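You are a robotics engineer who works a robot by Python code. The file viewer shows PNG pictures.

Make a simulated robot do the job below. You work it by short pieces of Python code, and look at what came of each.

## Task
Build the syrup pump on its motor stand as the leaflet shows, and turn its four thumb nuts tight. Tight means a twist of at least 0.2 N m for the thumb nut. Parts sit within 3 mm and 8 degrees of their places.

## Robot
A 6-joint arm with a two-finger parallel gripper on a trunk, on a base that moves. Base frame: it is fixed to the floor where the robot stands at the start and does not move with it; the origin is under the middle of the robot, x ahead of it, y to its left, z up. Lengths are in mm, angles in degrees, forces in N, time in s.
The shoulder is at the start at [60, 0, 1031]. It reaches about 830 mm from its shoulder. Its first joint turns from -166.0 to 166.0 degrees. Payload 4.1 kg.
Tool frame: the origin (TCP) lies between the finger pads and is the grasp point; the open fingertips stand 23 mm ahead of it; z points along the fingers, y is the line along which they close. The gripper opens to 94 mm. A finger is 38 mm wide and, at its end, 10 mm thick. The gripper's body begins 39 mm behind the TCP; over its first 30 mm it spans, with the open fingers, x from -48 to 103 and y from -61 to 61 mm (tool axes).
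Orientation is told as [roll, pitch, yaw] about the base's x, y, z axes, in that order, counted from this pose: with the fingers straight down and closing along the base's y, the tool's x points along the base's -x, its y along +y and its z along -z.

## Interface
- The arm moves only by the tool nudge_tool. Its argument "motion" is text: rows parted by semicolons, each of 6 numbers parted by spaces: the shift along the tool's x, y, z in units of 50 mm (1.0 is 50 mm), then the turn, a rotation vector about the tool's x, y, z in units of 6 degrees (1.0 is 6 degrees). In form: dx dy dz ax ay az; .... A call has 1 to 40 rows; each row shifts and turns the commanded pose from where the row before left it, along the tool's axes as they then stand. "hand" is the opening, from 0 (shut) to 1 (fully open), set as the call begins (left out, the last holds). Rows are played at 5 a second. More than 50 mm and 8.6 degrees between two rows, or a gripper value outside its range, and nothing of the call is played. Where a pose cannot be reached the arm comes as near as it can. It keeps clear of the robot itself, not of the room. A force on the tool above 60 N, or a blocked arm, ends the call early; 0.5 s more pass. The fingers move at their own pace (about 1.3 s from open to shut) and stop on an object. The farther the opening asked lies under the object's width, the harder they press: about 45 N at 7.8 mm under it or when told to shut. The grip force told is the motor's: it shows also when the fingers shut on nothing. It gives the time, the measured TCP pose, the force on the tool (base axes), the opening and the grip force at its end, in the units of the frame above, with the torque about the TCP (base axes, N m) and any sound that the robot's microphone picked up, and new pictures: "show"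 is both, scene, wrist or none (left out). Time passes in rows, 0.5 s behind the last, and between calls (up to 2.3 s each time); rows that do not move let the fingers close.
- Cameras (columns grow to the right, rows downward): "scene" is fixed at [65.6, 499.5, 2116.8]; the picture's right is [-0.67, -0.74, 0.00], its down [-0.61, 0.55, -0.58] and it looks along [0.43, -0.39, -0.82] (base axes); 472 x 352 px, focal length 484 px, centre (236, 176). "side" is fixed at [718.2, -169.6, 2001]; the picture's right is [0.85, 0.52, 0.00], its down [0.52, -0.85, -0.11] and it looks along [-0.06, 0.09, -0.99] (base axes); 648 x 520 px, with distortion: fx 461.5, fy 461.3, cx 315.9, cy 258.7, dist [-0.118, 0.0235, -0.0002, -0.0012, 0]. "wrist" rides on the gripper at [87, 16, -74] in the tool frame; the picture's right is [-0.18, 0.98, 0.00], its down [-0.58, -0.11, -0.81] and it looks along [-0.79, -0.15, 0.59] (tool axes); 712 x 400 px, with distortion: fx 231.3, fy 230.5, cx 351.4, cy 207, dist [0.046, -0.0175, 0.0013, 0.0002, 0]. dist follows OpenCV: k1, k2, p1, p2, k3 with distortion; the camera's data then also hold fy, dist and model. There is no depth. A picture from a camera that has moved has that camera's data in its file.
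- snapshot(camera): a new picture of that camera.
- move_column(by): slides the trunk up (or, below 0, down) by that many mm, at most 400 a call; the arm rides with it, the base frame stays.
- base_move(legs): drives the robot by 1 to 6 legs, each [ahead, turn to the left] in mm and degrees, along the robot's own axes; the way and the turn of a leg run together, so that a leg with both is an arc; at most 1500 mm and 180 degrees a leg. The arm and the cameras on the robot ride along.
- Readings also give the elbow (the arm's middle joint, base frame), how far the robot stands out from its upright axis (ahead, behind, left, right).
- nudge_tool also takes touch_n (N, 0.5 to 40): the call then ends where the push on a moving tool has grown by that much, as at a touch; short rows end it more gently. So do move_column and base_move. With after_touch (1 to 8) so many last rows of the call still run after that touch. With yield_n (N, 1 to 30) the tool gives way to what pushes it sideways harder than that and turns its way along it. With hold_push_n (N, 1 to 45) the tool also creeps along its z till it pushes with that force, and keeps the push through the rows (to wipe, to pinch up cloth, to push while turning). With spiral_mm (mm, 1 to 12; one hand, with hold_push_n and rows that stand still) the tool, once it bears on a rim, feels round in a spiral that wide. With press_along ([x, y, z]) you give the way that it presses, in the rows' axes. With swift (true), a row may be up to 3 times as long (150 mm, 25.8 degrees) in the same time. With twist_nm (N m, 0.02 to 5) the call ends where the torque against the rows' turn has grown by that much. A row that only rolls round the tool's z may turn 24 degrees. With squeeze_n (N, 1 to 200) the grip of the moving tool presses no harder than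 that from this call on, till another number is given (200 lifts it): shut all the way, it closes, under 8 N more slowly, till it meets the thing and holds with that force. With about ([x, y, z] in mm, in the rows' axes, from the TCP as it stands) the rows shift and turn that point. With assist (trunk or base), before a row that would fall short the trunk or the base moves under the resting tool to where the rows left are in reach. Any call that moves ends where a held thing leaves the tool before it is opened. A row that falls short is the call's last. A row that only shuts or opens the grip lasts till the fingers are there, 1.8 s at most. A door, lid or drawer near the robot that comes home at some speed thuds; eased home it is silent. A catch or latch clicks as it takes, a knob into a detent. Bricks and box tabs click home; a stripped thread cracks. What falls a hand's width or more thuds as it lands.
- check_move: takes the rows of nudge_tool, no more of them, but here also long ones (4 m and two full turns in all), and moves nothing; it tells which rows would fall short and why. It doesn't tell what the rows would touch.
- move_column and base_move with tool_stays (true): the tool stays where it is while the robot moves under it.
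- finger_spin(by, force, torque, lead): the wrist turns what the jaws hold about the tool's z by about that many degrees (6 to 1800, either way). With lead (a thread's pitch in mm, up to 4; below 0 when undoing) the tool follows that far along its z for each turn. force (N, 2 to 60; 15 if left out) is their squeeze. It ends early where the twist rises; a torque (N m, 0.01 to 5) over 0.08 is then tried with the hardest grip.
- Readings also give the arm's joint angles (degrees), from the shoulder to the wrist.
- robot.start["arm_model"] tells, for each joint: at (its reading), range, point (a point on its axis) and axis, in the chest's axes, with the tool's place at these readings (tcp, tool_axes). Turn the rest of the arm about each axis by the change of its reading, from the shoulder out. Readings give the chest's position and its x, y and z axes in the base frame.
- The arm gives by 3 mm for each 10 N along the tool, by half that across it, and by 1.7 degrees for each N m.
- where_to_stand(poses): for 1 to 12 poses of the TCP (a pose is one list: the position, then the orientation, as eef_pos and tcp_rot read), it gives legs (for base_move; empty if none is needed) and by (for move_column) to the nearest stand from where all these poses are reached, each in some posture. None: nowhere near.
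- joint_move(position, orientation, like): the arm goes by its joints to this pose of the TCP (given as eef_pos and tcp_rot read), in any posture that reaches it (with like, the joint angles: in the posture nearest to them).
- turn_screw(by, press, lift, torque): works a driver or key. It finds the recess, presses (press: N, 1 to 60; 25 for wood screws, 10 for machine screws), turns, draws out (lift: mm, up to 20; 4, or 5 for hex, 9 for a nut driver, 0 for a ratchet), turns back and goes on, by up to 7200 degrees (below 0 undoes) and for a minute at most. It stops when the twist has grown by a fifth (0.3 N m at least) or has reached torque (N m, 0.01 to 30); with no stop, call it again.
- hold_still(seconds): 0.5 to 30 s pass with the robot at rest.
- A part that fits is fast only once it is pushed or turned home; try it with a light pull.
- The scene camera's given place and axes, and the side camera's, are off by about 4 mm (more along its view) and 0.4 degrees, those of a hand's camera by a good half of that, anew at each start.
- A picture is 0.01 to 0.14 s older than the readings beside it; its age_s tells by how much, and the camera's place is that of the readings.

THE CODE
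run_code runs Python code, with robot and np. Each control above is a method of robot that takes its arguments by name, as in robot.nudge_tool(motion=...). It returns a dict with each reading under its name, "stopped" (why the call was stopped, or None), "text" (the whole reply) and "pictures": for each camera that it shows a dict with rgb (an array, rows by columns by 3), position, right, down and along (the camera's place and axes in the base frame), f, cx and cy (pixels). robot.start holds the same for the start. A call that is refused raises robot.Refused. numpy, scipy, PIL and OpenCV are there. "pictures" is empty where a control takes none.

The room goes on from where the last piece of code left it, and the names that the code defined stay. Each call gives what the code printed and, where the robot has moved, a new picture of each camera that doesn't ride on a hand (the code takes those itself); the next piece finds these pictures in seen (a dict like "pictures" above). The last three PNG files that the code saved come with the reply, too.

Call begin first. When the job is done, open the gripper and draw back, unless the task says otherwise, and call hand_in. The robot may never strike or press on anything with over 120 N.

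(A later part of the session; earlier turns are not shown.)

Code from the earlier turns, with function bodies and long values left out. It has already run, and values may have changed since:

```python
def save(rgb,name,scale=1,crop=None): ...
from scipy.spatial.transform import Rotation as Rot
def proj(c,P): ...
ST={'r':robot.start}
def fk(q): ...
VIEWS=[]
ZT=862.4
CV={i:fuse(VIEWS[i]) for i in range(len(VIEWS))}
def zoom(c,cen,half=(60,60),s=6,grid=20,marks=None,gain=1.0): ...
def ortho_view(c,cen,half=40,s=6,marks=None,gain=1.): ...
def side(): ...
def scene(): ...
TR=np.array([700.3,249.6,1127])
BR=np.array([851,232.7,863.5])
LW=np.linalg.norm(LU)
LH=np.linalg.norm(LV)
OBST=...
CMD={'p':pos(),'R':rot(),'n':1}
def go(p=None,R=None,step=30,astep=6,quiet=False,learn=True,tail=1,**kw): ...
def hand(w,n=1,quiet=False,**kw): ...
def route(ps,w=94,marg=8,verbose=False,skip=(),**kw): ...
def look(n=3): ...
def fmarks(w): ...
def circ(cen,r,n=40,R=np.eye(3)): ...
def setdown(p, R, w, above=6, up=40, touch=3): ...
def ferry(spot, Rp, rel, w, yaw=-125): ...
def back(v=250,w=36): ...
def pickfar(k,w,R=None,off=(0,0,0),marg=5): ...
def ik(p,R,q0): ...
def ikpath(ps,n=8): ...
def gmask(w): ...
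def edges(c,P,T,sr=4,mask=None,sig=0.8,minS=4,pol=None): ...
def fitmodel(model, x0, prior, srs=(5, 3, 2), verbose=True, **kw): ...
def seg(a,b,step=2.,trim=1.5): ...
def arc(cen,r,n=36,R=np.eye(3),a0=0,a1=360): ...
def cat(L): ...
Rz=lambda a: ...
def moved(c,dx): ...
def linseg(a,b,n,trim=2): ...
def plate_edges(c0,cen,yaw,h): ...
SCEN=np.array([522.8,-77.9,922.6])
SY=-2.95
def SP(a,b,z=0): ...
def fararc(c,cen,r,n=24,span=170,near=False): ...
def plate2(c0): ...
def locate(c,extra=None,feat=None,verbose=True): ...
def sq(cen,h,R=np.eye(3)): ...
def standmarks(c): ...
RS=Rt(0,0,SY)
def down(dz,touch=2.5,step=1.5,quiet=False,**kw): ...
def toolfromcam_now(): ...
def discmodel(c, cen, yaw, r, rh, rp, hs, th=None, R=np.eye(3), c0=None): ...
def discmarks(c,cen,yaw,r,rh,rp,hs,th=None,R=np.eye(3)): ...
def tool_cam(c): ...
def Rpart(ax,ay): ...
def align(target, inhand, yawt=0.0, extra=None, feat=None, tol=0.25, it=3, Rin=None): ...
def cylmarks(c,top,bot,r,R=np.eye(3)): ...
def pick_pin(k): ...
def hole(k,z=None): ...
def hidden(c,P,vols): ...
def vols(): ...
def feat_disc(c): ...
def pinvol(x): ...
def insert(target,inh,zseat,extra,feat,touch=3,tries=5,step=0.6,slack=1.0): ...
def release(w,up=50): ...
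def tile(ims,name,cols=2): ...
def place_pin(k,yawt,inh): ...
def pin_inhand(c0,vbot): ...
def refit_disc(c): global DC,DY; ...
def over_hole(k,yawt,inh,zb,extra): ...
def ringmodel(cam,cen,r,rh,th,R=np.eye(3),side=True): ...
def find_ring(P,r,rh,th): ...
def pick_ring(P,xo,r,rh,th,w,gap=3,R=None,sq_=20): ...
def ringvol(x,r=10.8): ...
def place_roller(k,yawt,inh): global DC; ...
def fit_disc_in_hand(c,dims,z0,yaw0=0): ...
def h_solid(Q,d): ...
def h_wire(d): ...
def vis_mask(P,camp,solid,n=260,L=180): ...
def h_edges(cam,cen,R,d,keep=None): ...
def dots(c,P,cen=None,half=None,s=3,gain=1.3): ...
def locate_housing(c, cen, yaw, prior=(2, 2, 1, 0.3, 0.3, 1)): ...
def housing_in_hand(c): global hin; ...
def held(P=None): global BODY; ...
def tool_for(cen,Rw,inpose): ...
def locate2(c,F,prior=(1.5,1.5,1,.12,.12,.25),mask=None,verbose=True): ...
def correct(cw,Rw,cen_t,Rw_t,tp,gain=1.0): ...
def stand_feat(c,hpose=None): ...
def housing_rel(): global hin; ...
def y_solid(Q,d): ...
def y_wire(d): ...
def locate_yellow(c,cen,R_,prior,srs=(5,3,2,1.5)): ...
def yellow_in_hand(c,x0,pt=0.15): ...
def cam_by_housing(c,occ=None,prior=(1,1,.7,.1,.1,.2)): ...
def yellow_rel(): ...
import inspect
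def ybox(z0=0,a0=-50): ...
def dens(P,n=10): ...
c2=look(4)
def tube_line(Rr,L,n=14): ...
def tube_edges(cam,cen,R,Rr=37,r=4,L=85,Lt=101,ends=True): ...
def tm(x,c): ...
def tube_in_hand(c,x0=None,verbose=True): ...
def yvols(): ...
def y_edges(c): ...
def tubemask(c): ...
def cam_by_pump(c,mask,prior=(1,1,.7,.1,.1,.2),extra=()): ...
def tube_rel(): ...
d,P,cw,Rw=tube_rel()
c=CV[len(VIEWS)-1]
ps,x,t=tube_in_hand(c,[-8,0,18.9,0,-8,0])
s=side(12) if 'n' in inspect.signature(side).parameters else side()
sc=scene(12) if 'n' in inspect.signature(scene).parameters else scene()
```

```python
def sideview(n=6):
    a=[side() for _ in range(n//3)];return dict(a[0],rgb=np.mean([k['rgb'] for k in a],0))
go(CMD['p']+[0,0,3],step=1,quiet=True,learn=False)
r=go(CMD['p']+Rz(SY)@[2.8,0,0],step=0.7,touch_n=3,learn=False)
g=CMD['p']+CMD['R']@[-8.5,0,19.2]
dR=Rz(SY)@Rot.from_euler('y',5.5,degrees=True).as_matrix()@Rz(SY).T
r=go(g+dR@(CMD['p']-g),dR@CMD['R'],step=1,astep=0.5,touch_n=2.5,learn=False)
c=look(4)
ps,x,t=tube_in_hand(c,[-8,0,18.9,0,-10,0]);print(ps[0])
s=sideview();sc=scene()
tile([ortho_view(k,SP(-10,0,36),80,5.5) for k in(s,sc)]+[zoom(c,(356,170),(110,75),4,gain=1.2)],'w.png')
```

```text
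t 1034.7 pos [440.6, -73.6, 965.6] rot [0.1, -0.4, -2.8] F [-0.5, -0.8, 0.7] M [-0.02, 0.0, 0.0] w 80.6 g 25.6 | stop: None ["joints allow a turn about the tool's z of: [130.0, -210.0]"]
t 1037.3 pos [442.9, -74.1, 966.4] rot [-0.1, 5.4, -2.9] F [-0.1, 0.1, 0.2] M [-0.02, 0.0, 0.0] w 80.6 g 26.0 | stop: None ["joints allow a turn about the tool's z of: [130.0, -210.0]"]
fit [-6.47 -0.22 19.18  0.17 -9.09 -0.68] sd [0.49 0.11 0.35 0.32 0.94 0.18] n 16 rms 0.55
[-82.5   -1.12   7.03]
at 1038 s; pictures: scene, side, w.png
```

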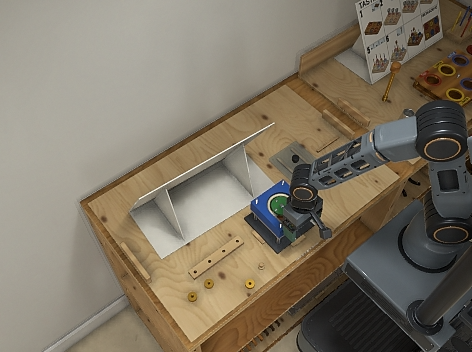

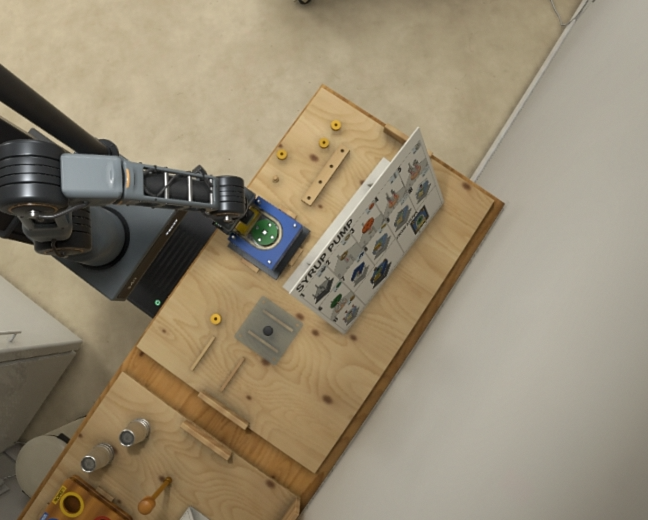

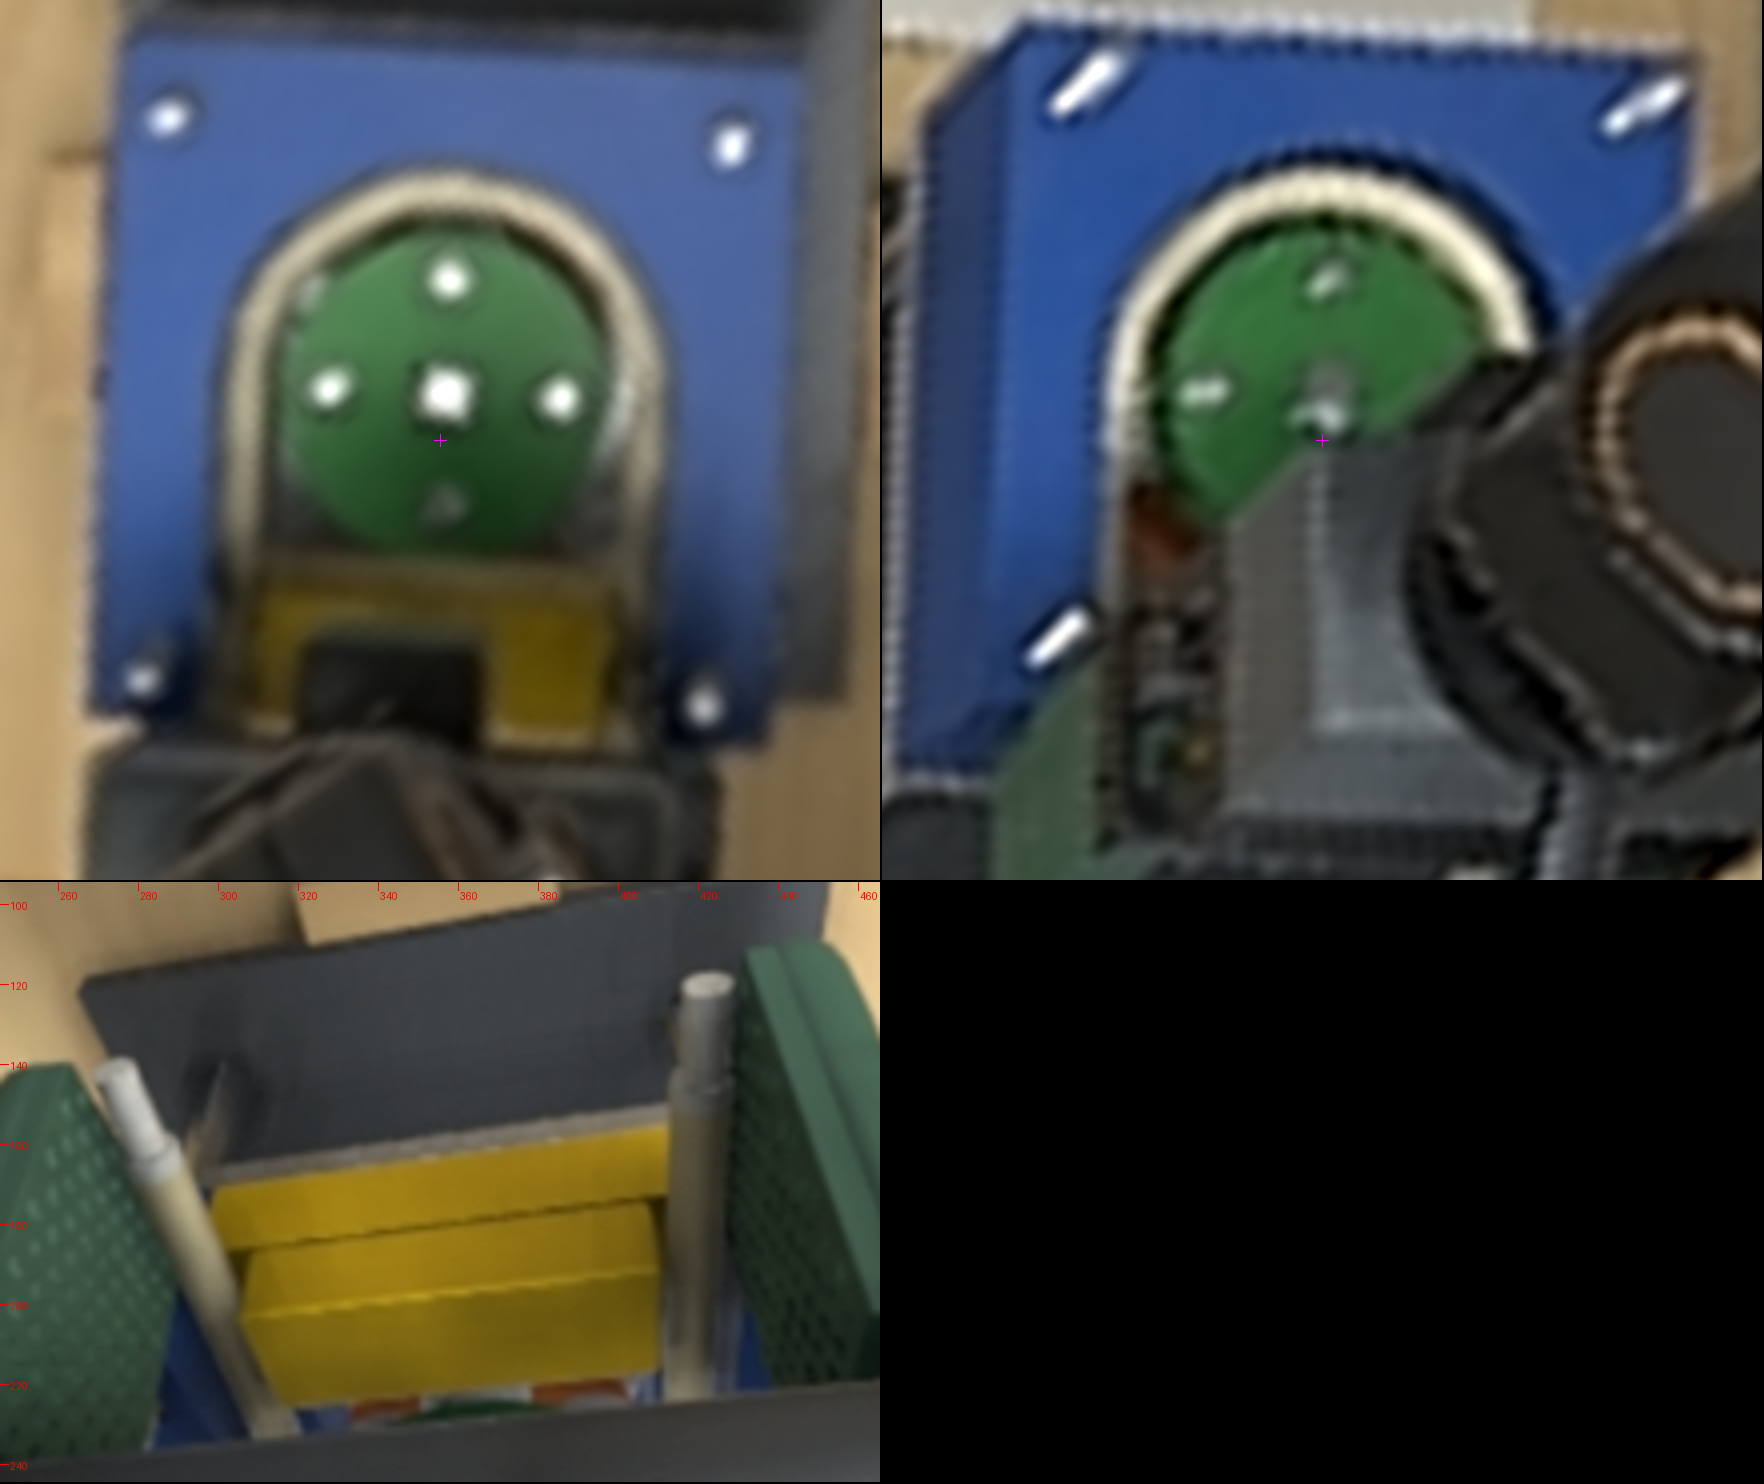

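```python
r=down(5,touch=1.8,step=0.6)
r=hand(90,n=3)
held()
c=look(4)
go(CMD['p']+Rz(SY)@[-3,0,8],step=2,quiet=True,learn=False,touch_n=3)
go(SP(-88,0,80),RS,step=8,quiet=True,touch_n=4)
hand(94,quiet=True)
route([(SP(-55,0,110),RS)],marg=5)
c2=look(4)
s=sideview();sc=scene()
tile([zoom(c,(356,170),(110,75),4,gain=1.2),zoom(c2,(356,125),(110,110),4,gain=1.2)],'w.png')
```

```text
down TOUCH  z 966.4 tip over plate 20.8 F [-0.9, -0.8, -0.1] M [0.02, -0.01, 0.04] w 80.6 []
t 1040.5 pos [442.6, -72.8, 966.5] rot [0.0, 5.3, -3.0] F [-0.7, 1.0, 0.6] M [0.03, -0.02, -0.01] w 90.4 g 0.0 | stop: None ['mean force: [-0.11, 0.11, 0.16]', "joints allow a turn about the tool's z of: [130.0, -210.0]"]
[ 468.  -75. 1033.] [ 0.  0. -3.] {'L': 385, 'leafG': 144, 'wallG': 451, 'tableB': 180, 'leafA': 153, 'wallA': 446, 'block': 371, 'stand': 3} BAD
Traceback (most recent call last):
  File "code107", line 8, in <module>
    route([(SP(-55,0,110),RS)],marg=5)
    ~~~~~^^^^^^^^^^^^^^^^^^^^^^^^^^^^^
  File "code29", line 22, in route
    assert plan_ok(ps,w,marg,verbose,skip),'plan not clear'
           ~~~~~~~^^^^^^^^^^^^^^^^^^^^^^^^
AssertionError: plan not clear
at 1045 s; pictures: scene, side
```

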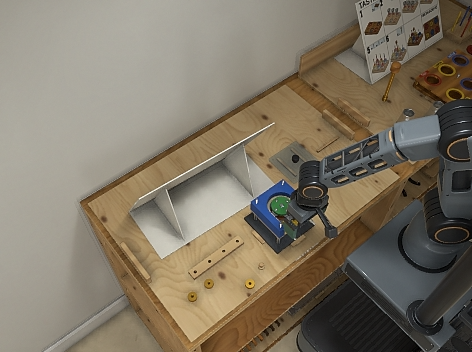

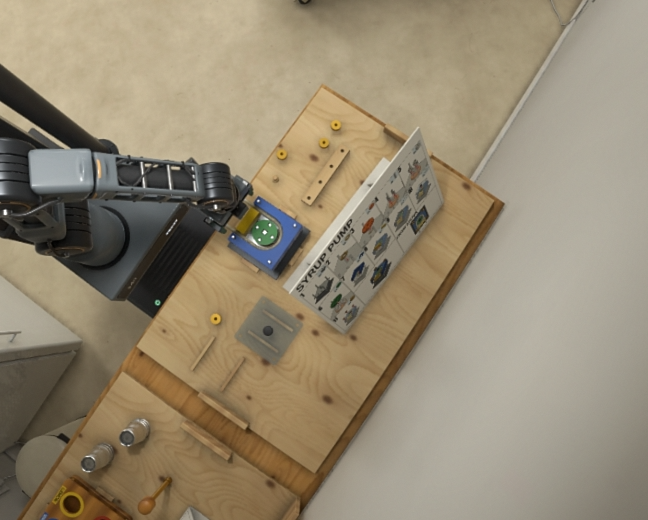

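```python
go(SP(-88,0,110),RS,quiet=True)
route([(SP(-45,0,110),RS)],marg=5)
c2=look(4)
d,P=cam_by_pump(c2,gmask(95))
s=sideview()
TL=lambda a=0,z=20: SCEN+(np.array([a,0,z])+np.vstack([tube_line(37,100)[0][:32],tube_line(37,100)[0][:31:-1]]))@Rz(SY).T
tile([zoom(c,(356,170),(110,75),4,gain=1.2),ortho_view(s,SP(-25,0,20),85,5)],'w0.png')
tile([zoom(d,(356,115),(110,110),4,gain=1.4),zoom(d,(356,115),(110,110),4,gain=1.4,marks=[proj(d,TL())])],'w.png')
```

```text
fit [-1.03 -0.33  0.74 -0.01  0.19  0.11] sd [0.15 0.25 0.16 0.07 0.06 0.05] n 212 rms 0.72
at 1047 s; pictures: scene, side, w0.png, w.png
```

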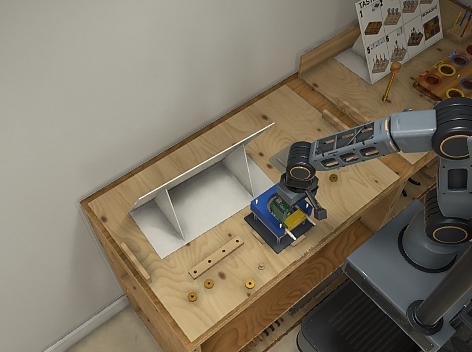

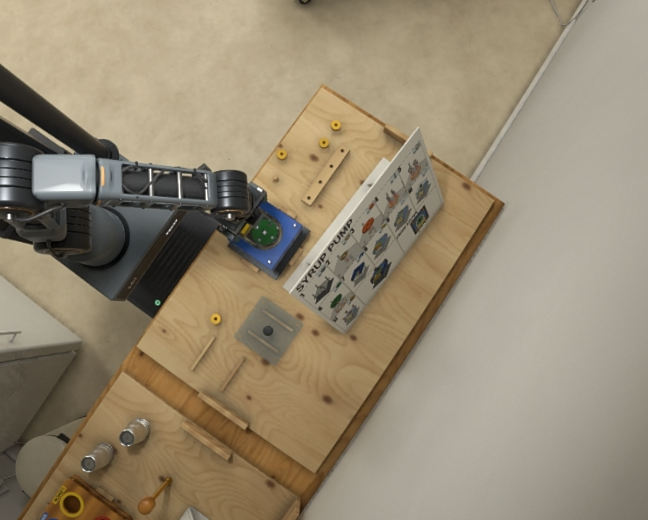

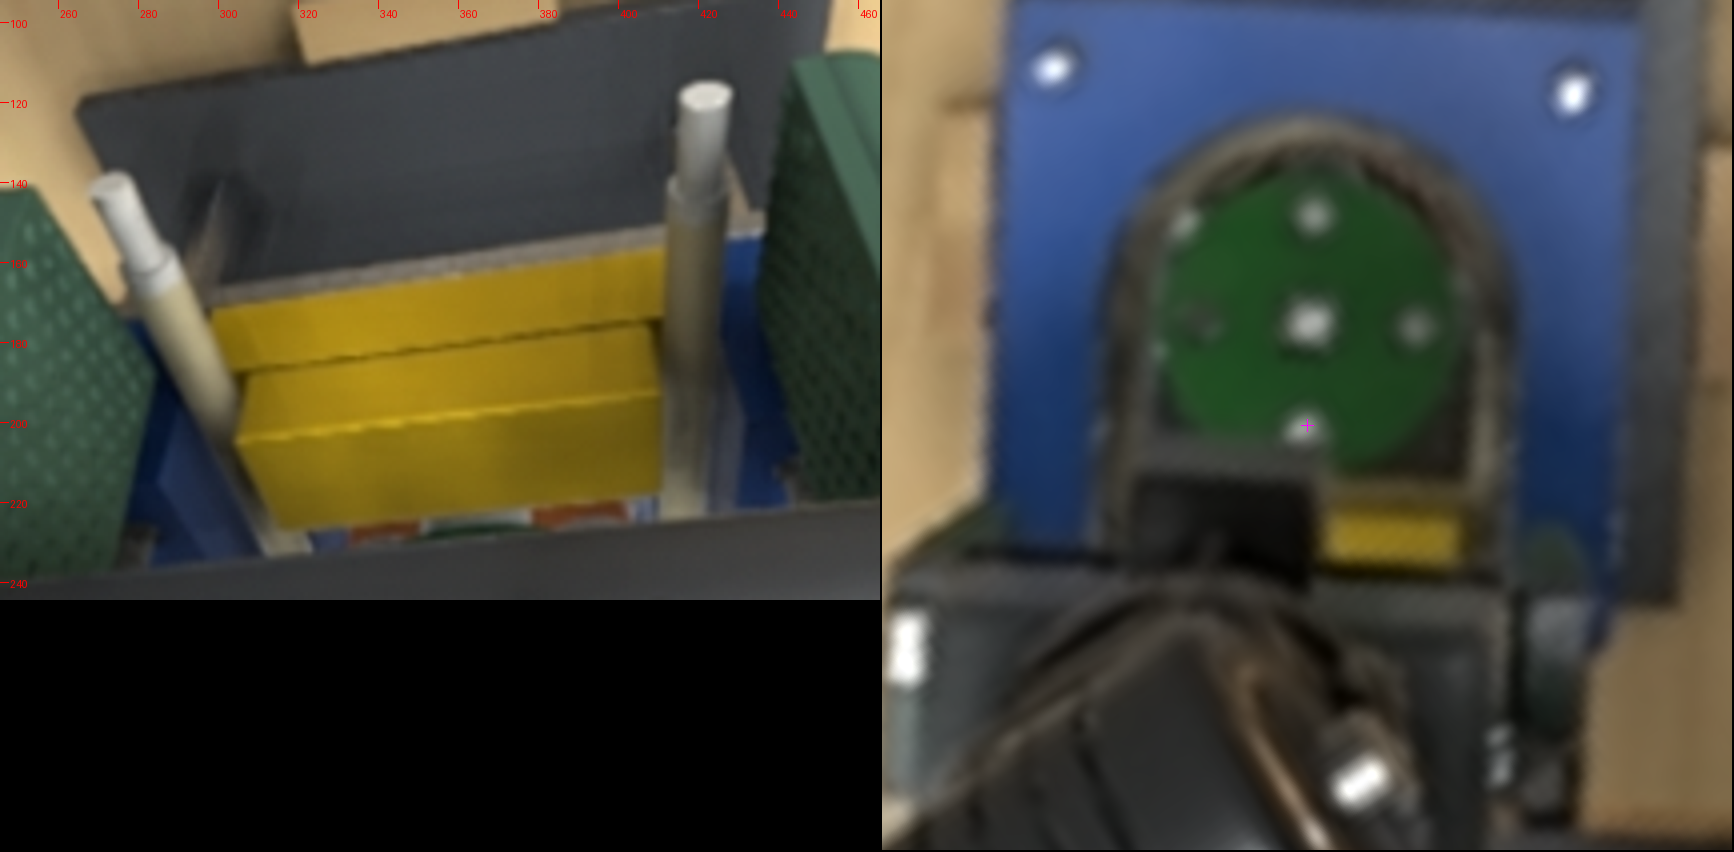

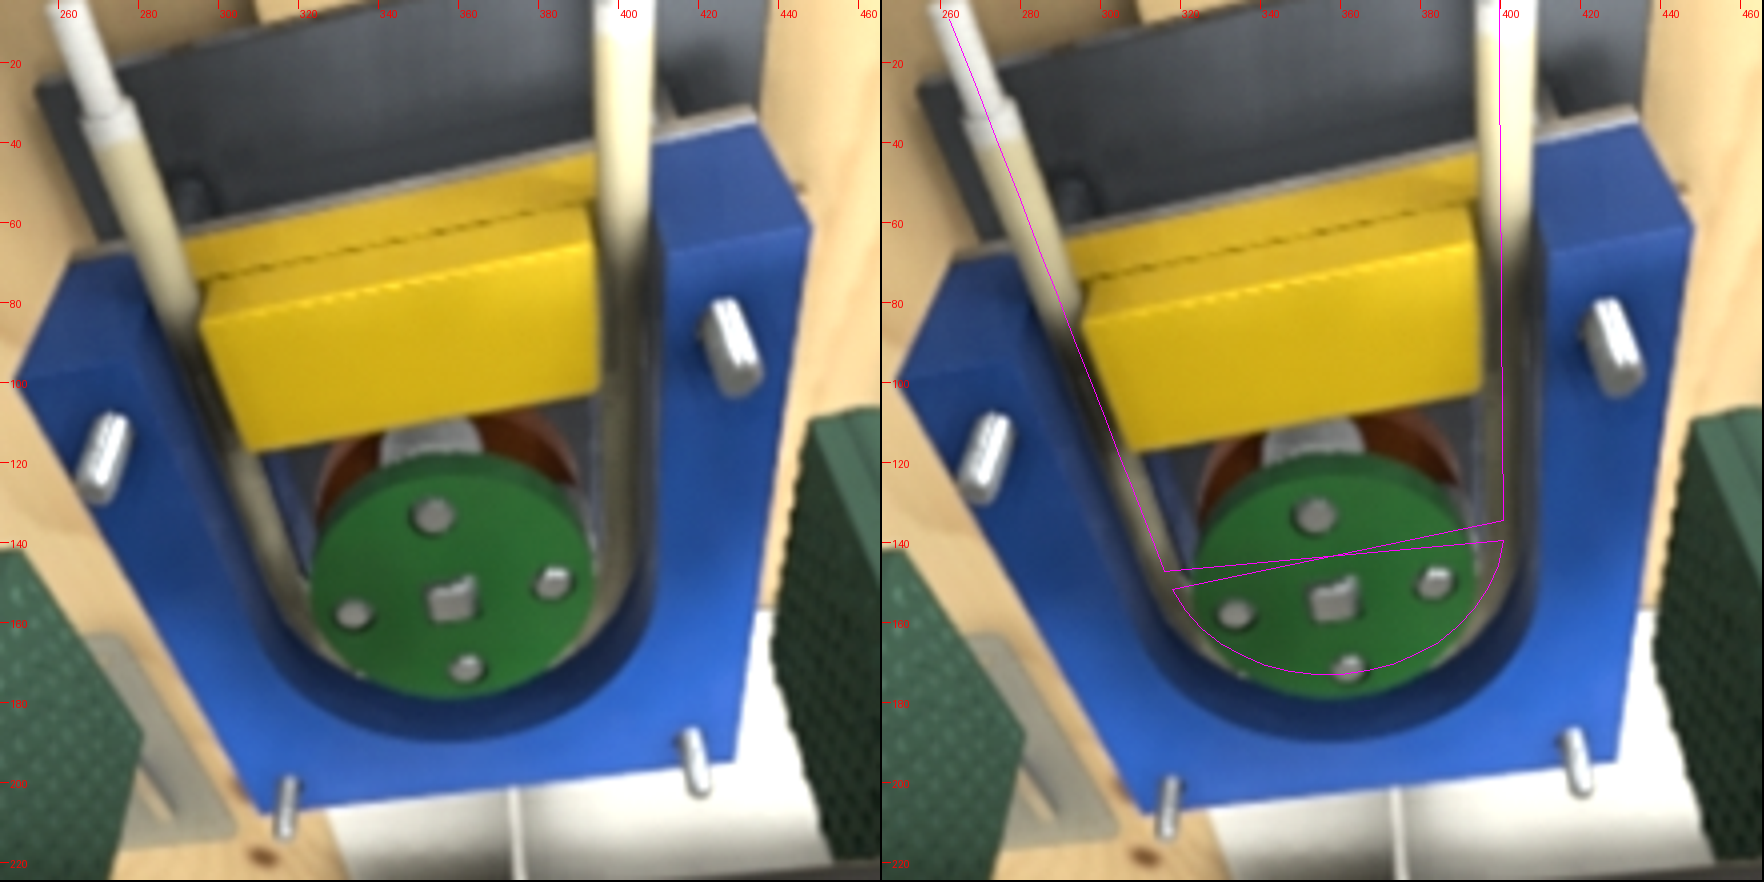

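```python
RL=Rz(-90)@RS
route([(SP(-40,0,115),RL),(SP(20,-10,100),RL)],marg=5,verbose=True)
c3=look(5)
d,P=cam_by_pump(c3,gmask(95))
def TL(a=0,z=20,Rr=37,L=100):
    return SCEN+(np.array([a,0,z])+np.vstack([linseg((-L,-Rr,0),(0,-Rr,0),14,0)[0],arc((0,0,0),Rr,24,a0=-90,a1=90)[0],linseg((0,Rr,0),(-L,Rr,0),14,0)[0]]))@Rz(SY).T
cen=proj(d,SP(-15,0,25))
tile([zoom(d,cen,(130,75),7,gain=1.5),zoom(d,cen,(130,75),7,gain=1.5,marks=[proj(d,TL())])],'w.png',1)
```

```text
Traceback (most recent call last):
  File "code26", line 14, in plan_ok
    m=path_clear(p,R,q,Rq,w,skip=skip);bad=min(v for k,v in m.items() if k!='L')<marg or m['L']>651
  File "code26", line 8, in path_clear
    o=clear(shoulder(),p0+(np.array(p1)-p0)*t,Ra@Rot.from_rotvec(rv*t).as_matrix(),w,skip)
  File "code17", line 35, in clear
    o={'L':L,'leafG':dleaf(G).min(),'wallG':WALL-(G@UU).max(),'tableB':B[:,2].min()-ZT}
                     ~~~~~^^^
  File "code17", line 16, in dleaf
    q=P-TL;a=q@LU;b=q@LV;n=q@LN
      ~^~~
TypeError: unsupported operand type(s) for -: 'float' and 'function'
at 1047 s; pictures: none, as the robot has not moved
```

```python
tubeline=TL
TL=np.array([656.3,-167.3,1126.5])
print(TR,BR,LW,LH,OBST)
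route([(SP(-40,0,115),RL),(SP(20,-10,100),RL)],marg=5,verbose=True)
c3=look(5)
d,P=cam_by_pump(c3,gmask(95))
cen=proj(d,SP(-15,0,25))
tile([zoom(d,cen,(130,65),7,gain=1.5),zoom(d,cen,(130,65),7,gain=1.5,marks=[proj(d,tubeline())])],'w.png',1)
```

```text
[ 700.3  249.6 1127. ] [851.  232.7 863.5] 419.2157678332245 304.01751625464624 {'block': ((690, 322, 880), -2.85, (75, 10, 22)), 'stand': ((521.6, -77.8, 920), -2.85, (63, 63, 58))}
[ 483.  -76. 1038.] [  0.   0. -93.] {'L': 398, 'leafG': 124, 'wallG': 424, 'tableB': 209, 'leafA': 139, 'wallA': 431, 'block': 359, 'stand': 31} 
[ 542.  -89. 1023.] [  0.   0. -93.] {'L': 435, 'leafG': 69, 'wallG': 366, 'tableB': 199, 'leafA': 77, 'wallA': 371, 'block': 351, 'stand': 21} 
fit [-0.53  0.04 -1.66 -0.12 -0.1  -0.08] sd [0.26 0.24 0.19 0.08 0.08 0.07] n 95 rms 0.82
at 1052 s; pictures: scene, side, w.png
```

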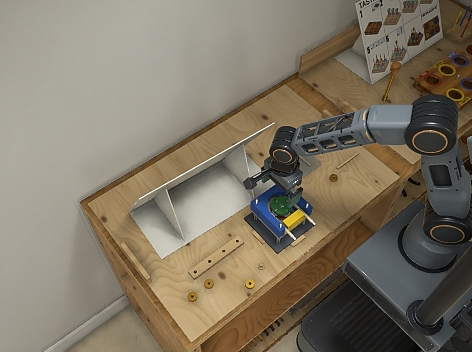

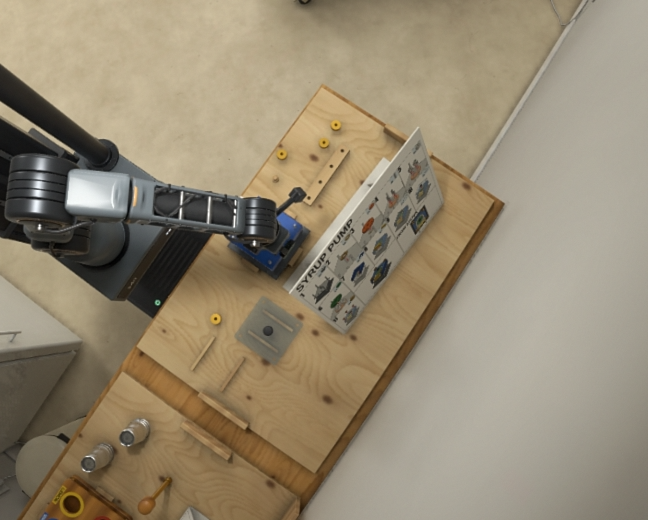

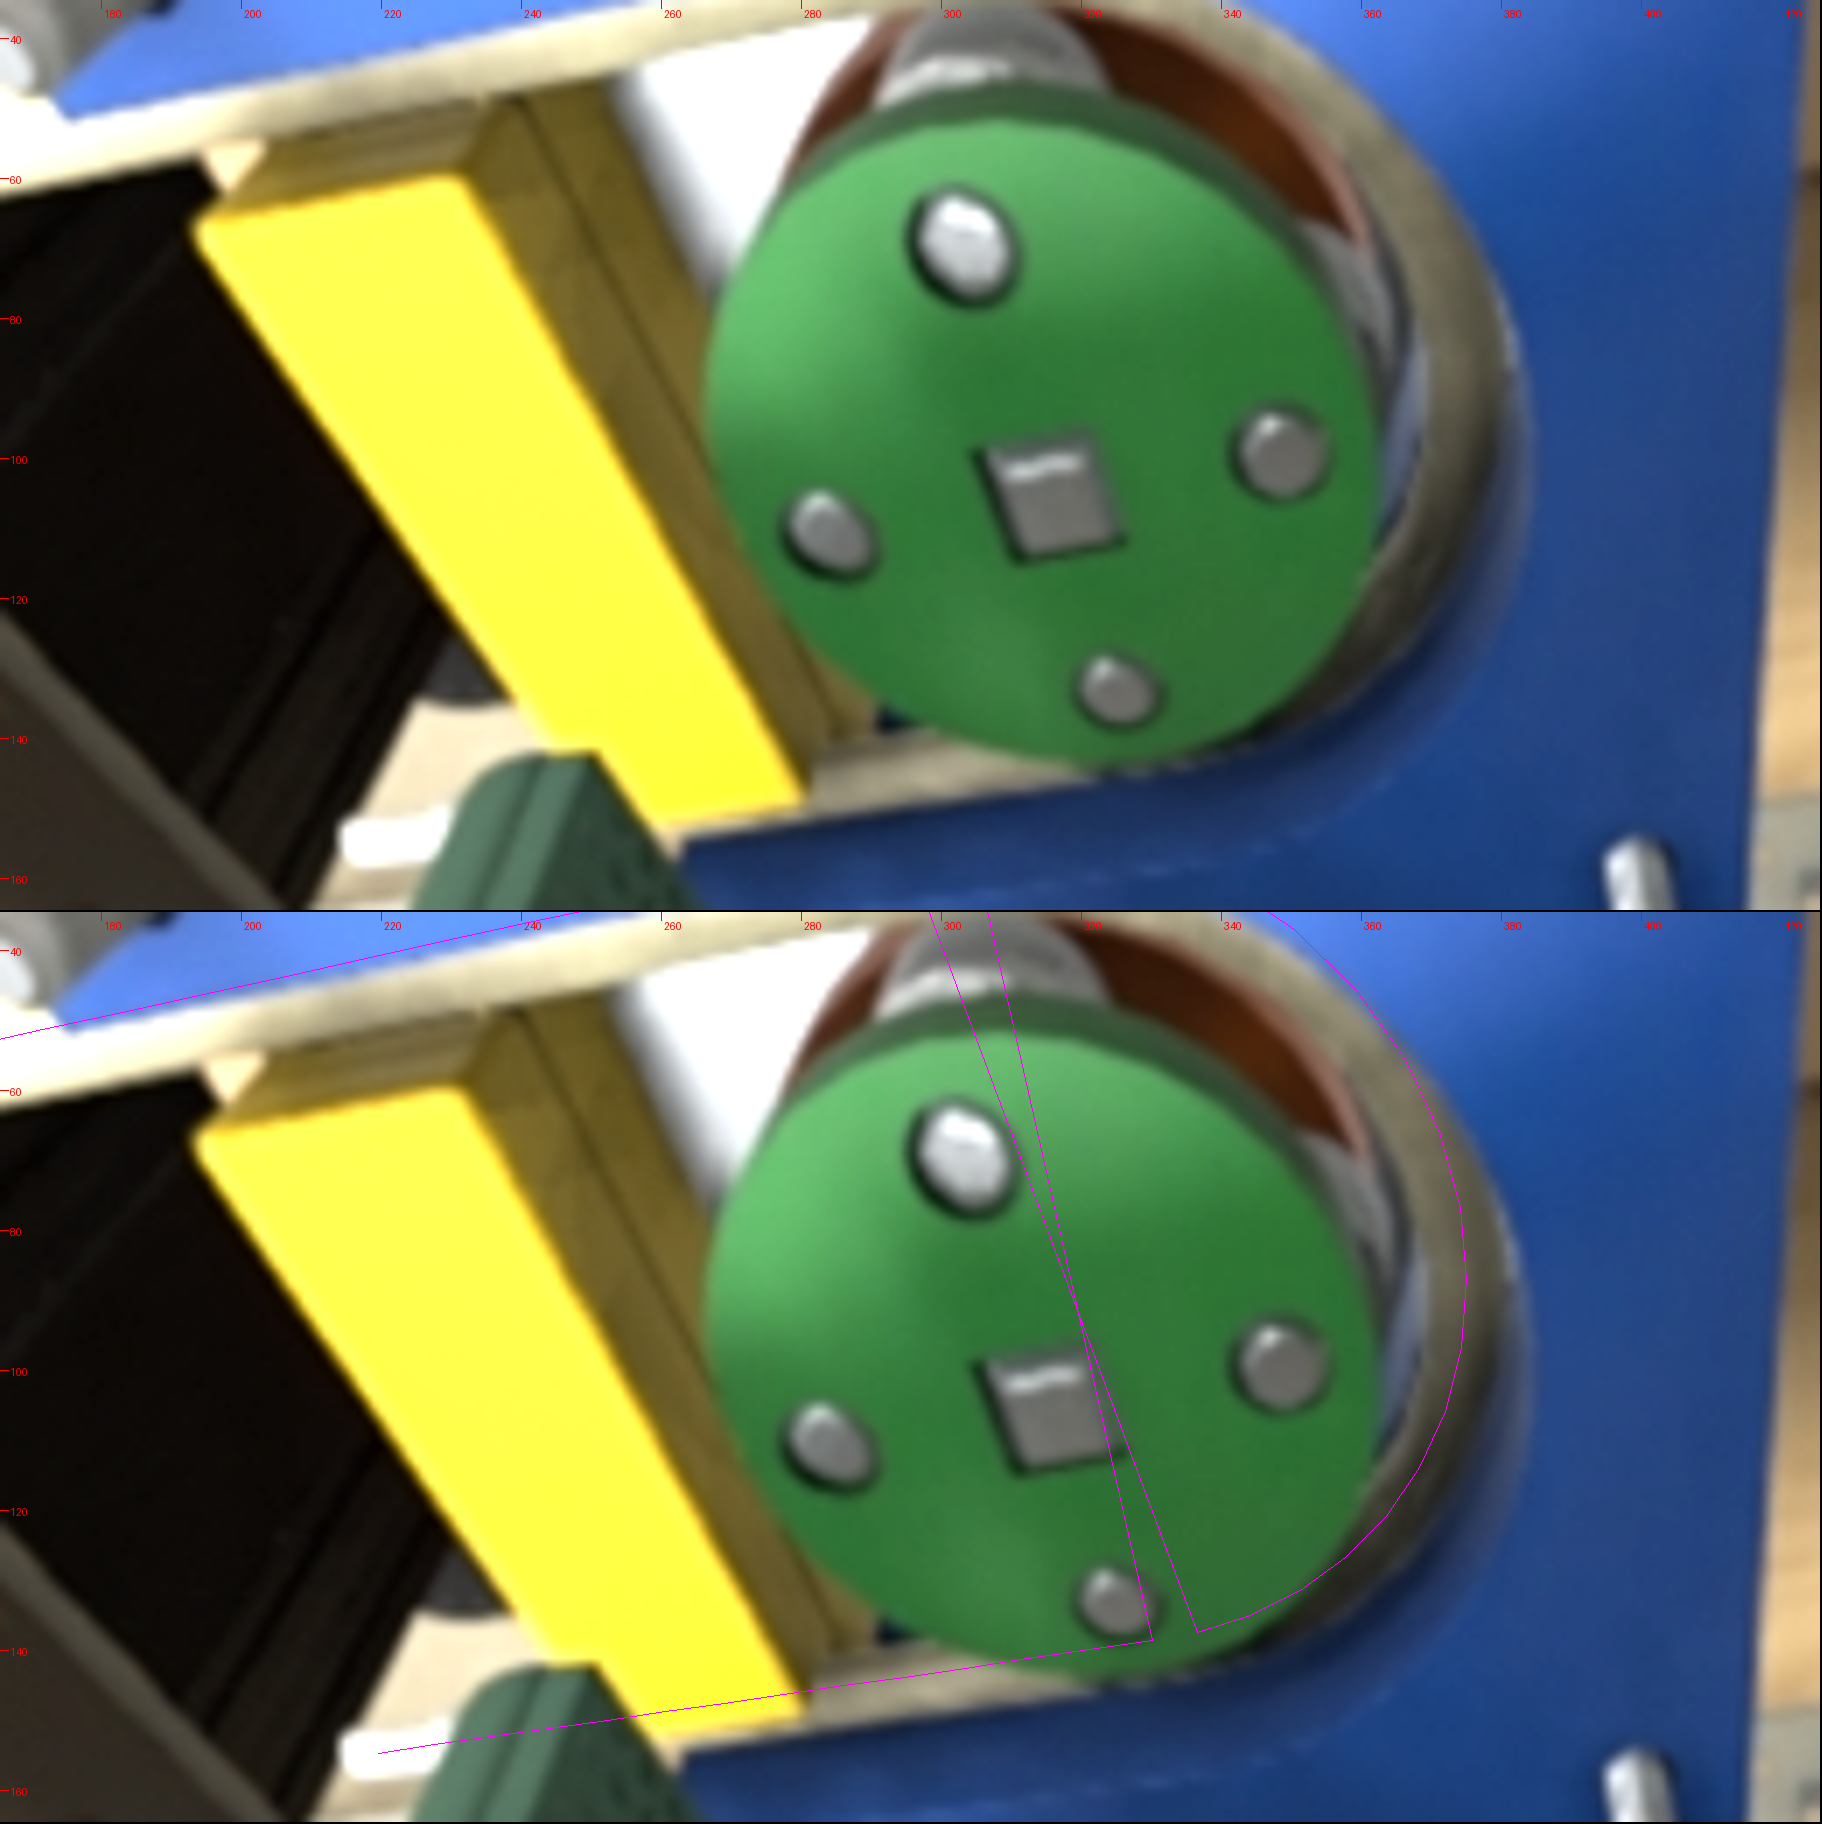

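```python
KN=np.array([643.3,-270.2,892.3])
route([(SP(-30,-10,118),RL),(SP(-30,-60,118),RS),(np.r_[KN[:2]-[50,-2],1030],RS),(np.r_[KN[:2]-[30,0],985],RS)],marg=5,verbose=True)
c1=look(5)
route([(np.r_[KN[:2]-[0,0],945],RS)],marg=5,verbose=True)
c2=look(5)
save(np.vstack([c1['rgb'][:260,150:560],c2['rgb'][:260,150:560]]).clip(0,255),'w.png',3.5)
tile([ortho_view(c,np.r_[KN[:2],ZT+11],80,5.5) for c in(c1,c2)],'o.png')
```

```text
[ 492.  -86. 1041.] [  0.   0. -93.] {'L': 433, 'leafG': 72, 'wallG': 370, 'tableB': 199, 'leafA': 80, 'wallA': 374, 'block': 351, 'stand': 22} 
[ 490. -136. 1041.] [ 0.  0. -3.] {'L': 398, 'leafG': 112, 'wallG': 414, 'tableB': 217, 'leafA': 126, 'wallA': 421, 'block': 370, 'stand': 39} 
[ 593. -268. 1030.] [ 0.  0. -3.] {'L': 434, 'leafG': 56, 'wallG': 317, 'tableB': 206, 'leafA': 69, 'wallA': 312, 'block': 431, 'stand': 34} 
[ 613. -270.  985.] [ 0.  0. -3.] {'L': 443, 'leafG': 58, 'wallG': 296, 'tableB': 161, 'leafA': 60, 'wallA': 292, 'block': 529, 'stand': 66} 
[ 643. -270.  945.] [ 0.  0. -3.] {'L': 468, 'leafG': 55, 'wallG': 267, 'tableB': 121, 'leafA': 46, 'wallA': 262, 'block': 525, 'stand': 69}
at 1060 s; pictures: scene, side, w.png, o.png
```

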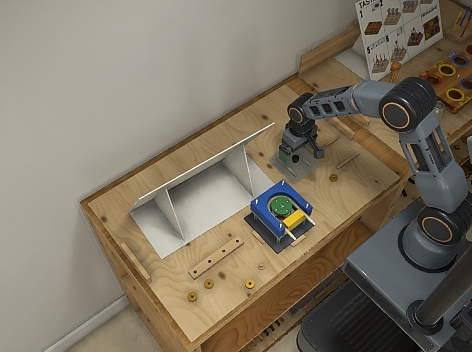

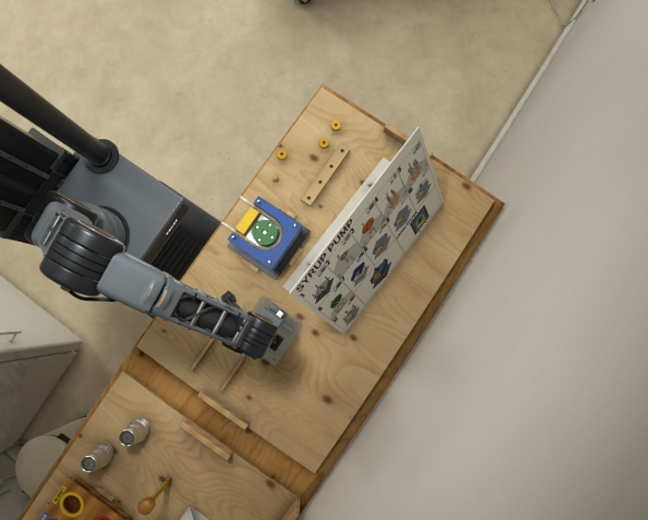

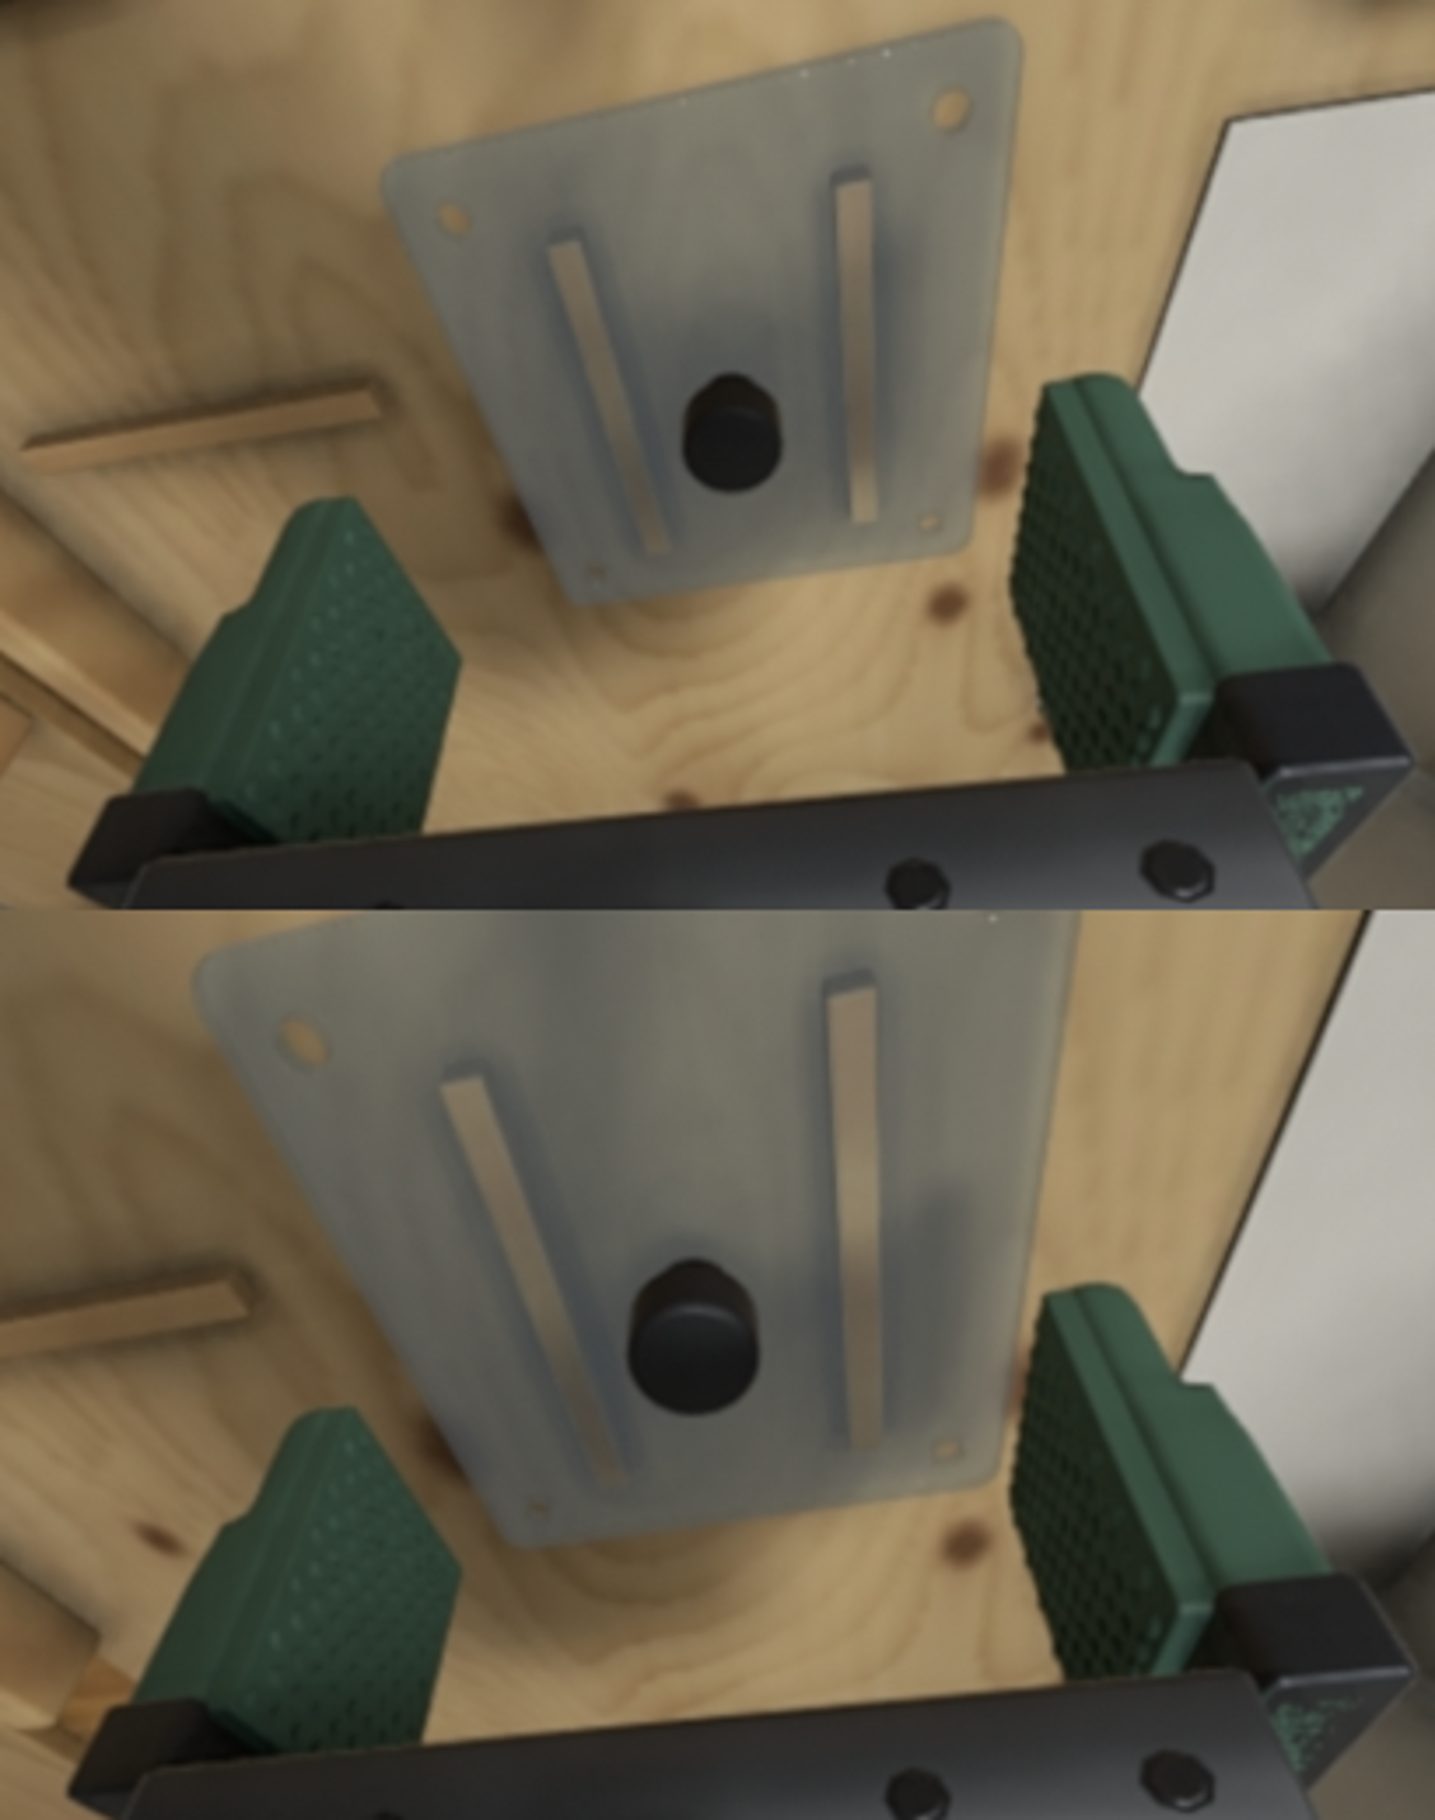

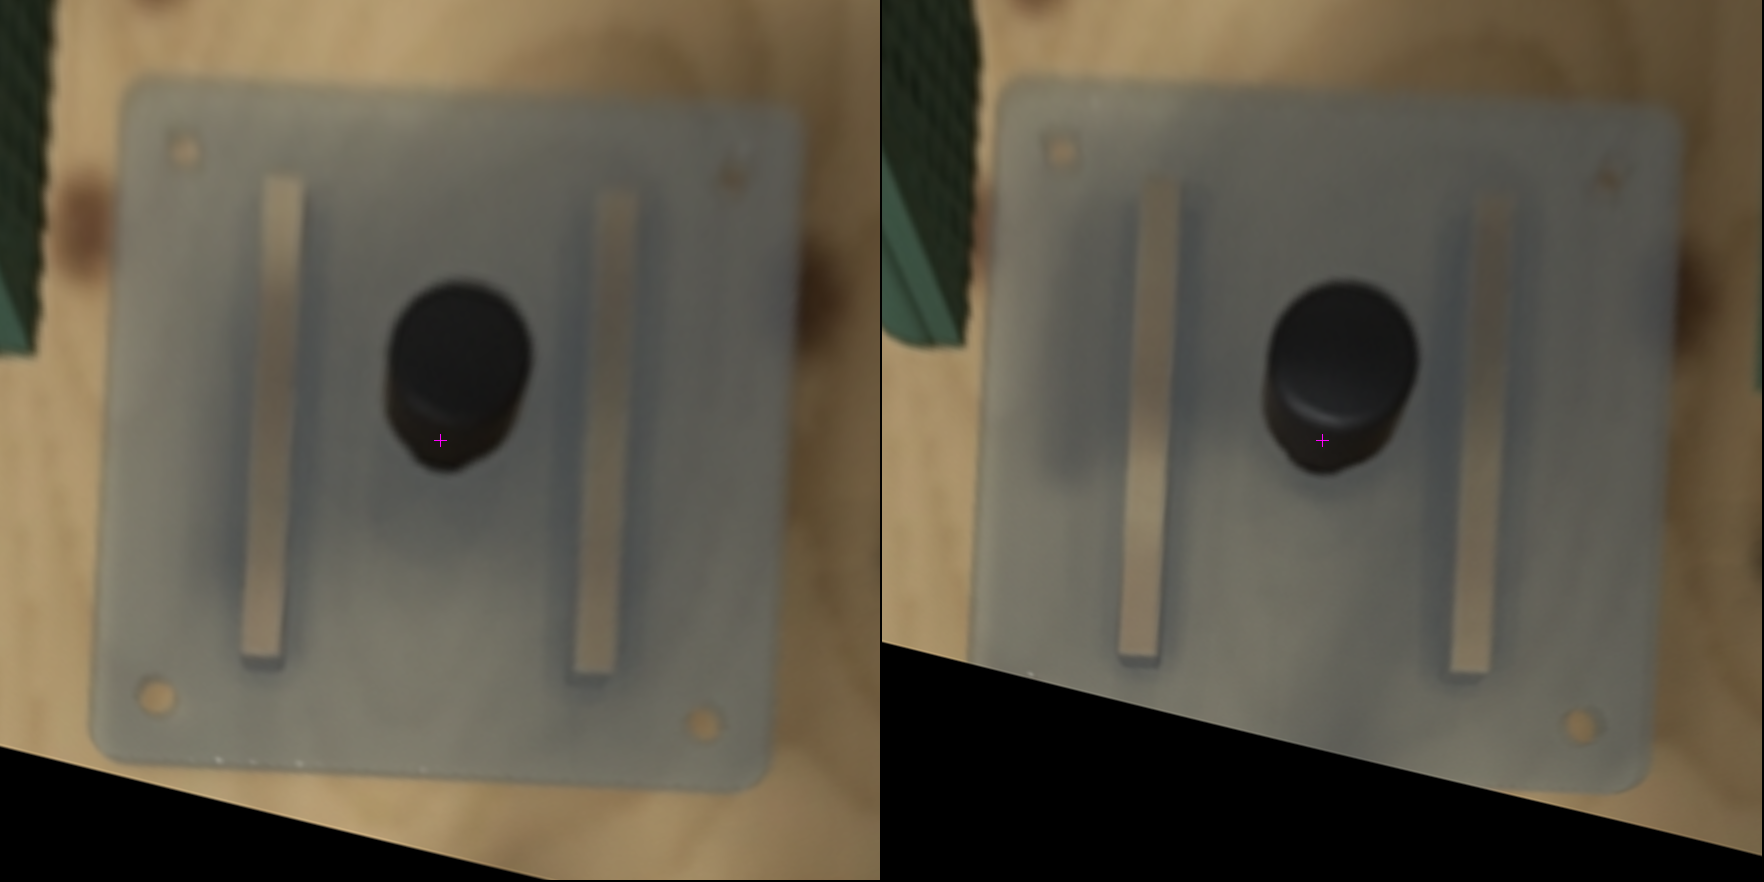

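```python
def cover_edges(cam,cen,R,th=4,h=62,rh=3.6,kz=22,kr=12,knob=True):
    # cen = centre of the underside
    e=R.T@(cam['position']-cen);L=[]
    for ax in(0,1):
        for s in(-1,1):
            z=0 if s*e[ax]>h else th
            A=np.zeros(3);B=np.zeros(3);A[ax]=B[ax]=s*h;A[1-ax]=-54;B[1-ax]=54;A[2]=B[2]=z
            L.append(linseg(A,B,18))
    for a_ in(-50,50):
        for b_ in(-50,50):
            ang=np.degrees(np.arctan2(e[1]-b_,e[0]-a_))
            L.append(arc((a_,b_,th),rh,6,a0=ang-60,a1=ang+60));L.append(arc((a_,b_,0),rh,6,a0=ang+120,a1=ang+240))
    if knob:
        ang=np.degrees(np.arctan2(e[1],e[0]));L.append(arc((0,0,kz),kr,20,a0=ang+95,a1=ang+265))
    P,T=cat(L);return cen+P@R.T,T@R.T
for c in(c1,c2): c['_f']=c['rgb'].astype(np.float32)
def cm(x,c): return cover_edges(c,x[:3],Rz(x[3]),*x[4:9])
x=fitmodel(lambda x:[(c,*cm(x,c),gmask(95)) for c in(c1,c2)],[643.7,-271,ZT+8,-2.85,4,62,3.6,22,11.5],[2,2,2,2,1,.5,.5,3,1],srs=(3,2,1.5),minS=1.5)
COV=x.copy();print('underside over table',x[2]-ZT,'knob top',x[2]+x[7]-ZT)
tile([dots(c,cm(x,c)[0],s=4,gain=1.5) for c in(c1,c2)],'w.png')
```

```text
fit [ 644.78 -270.85  869.92   -2.81    3.59   62.31    3.31   24.24   11.34] sd [0.12 0.05 0.26 0.04 0.3  0.09 0.08 0.36 0.19] n 223 rms 0.58
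underside over table 7.517569011224509 knob top 31.753877584206634
at 1060 s; pictures: w.png
```

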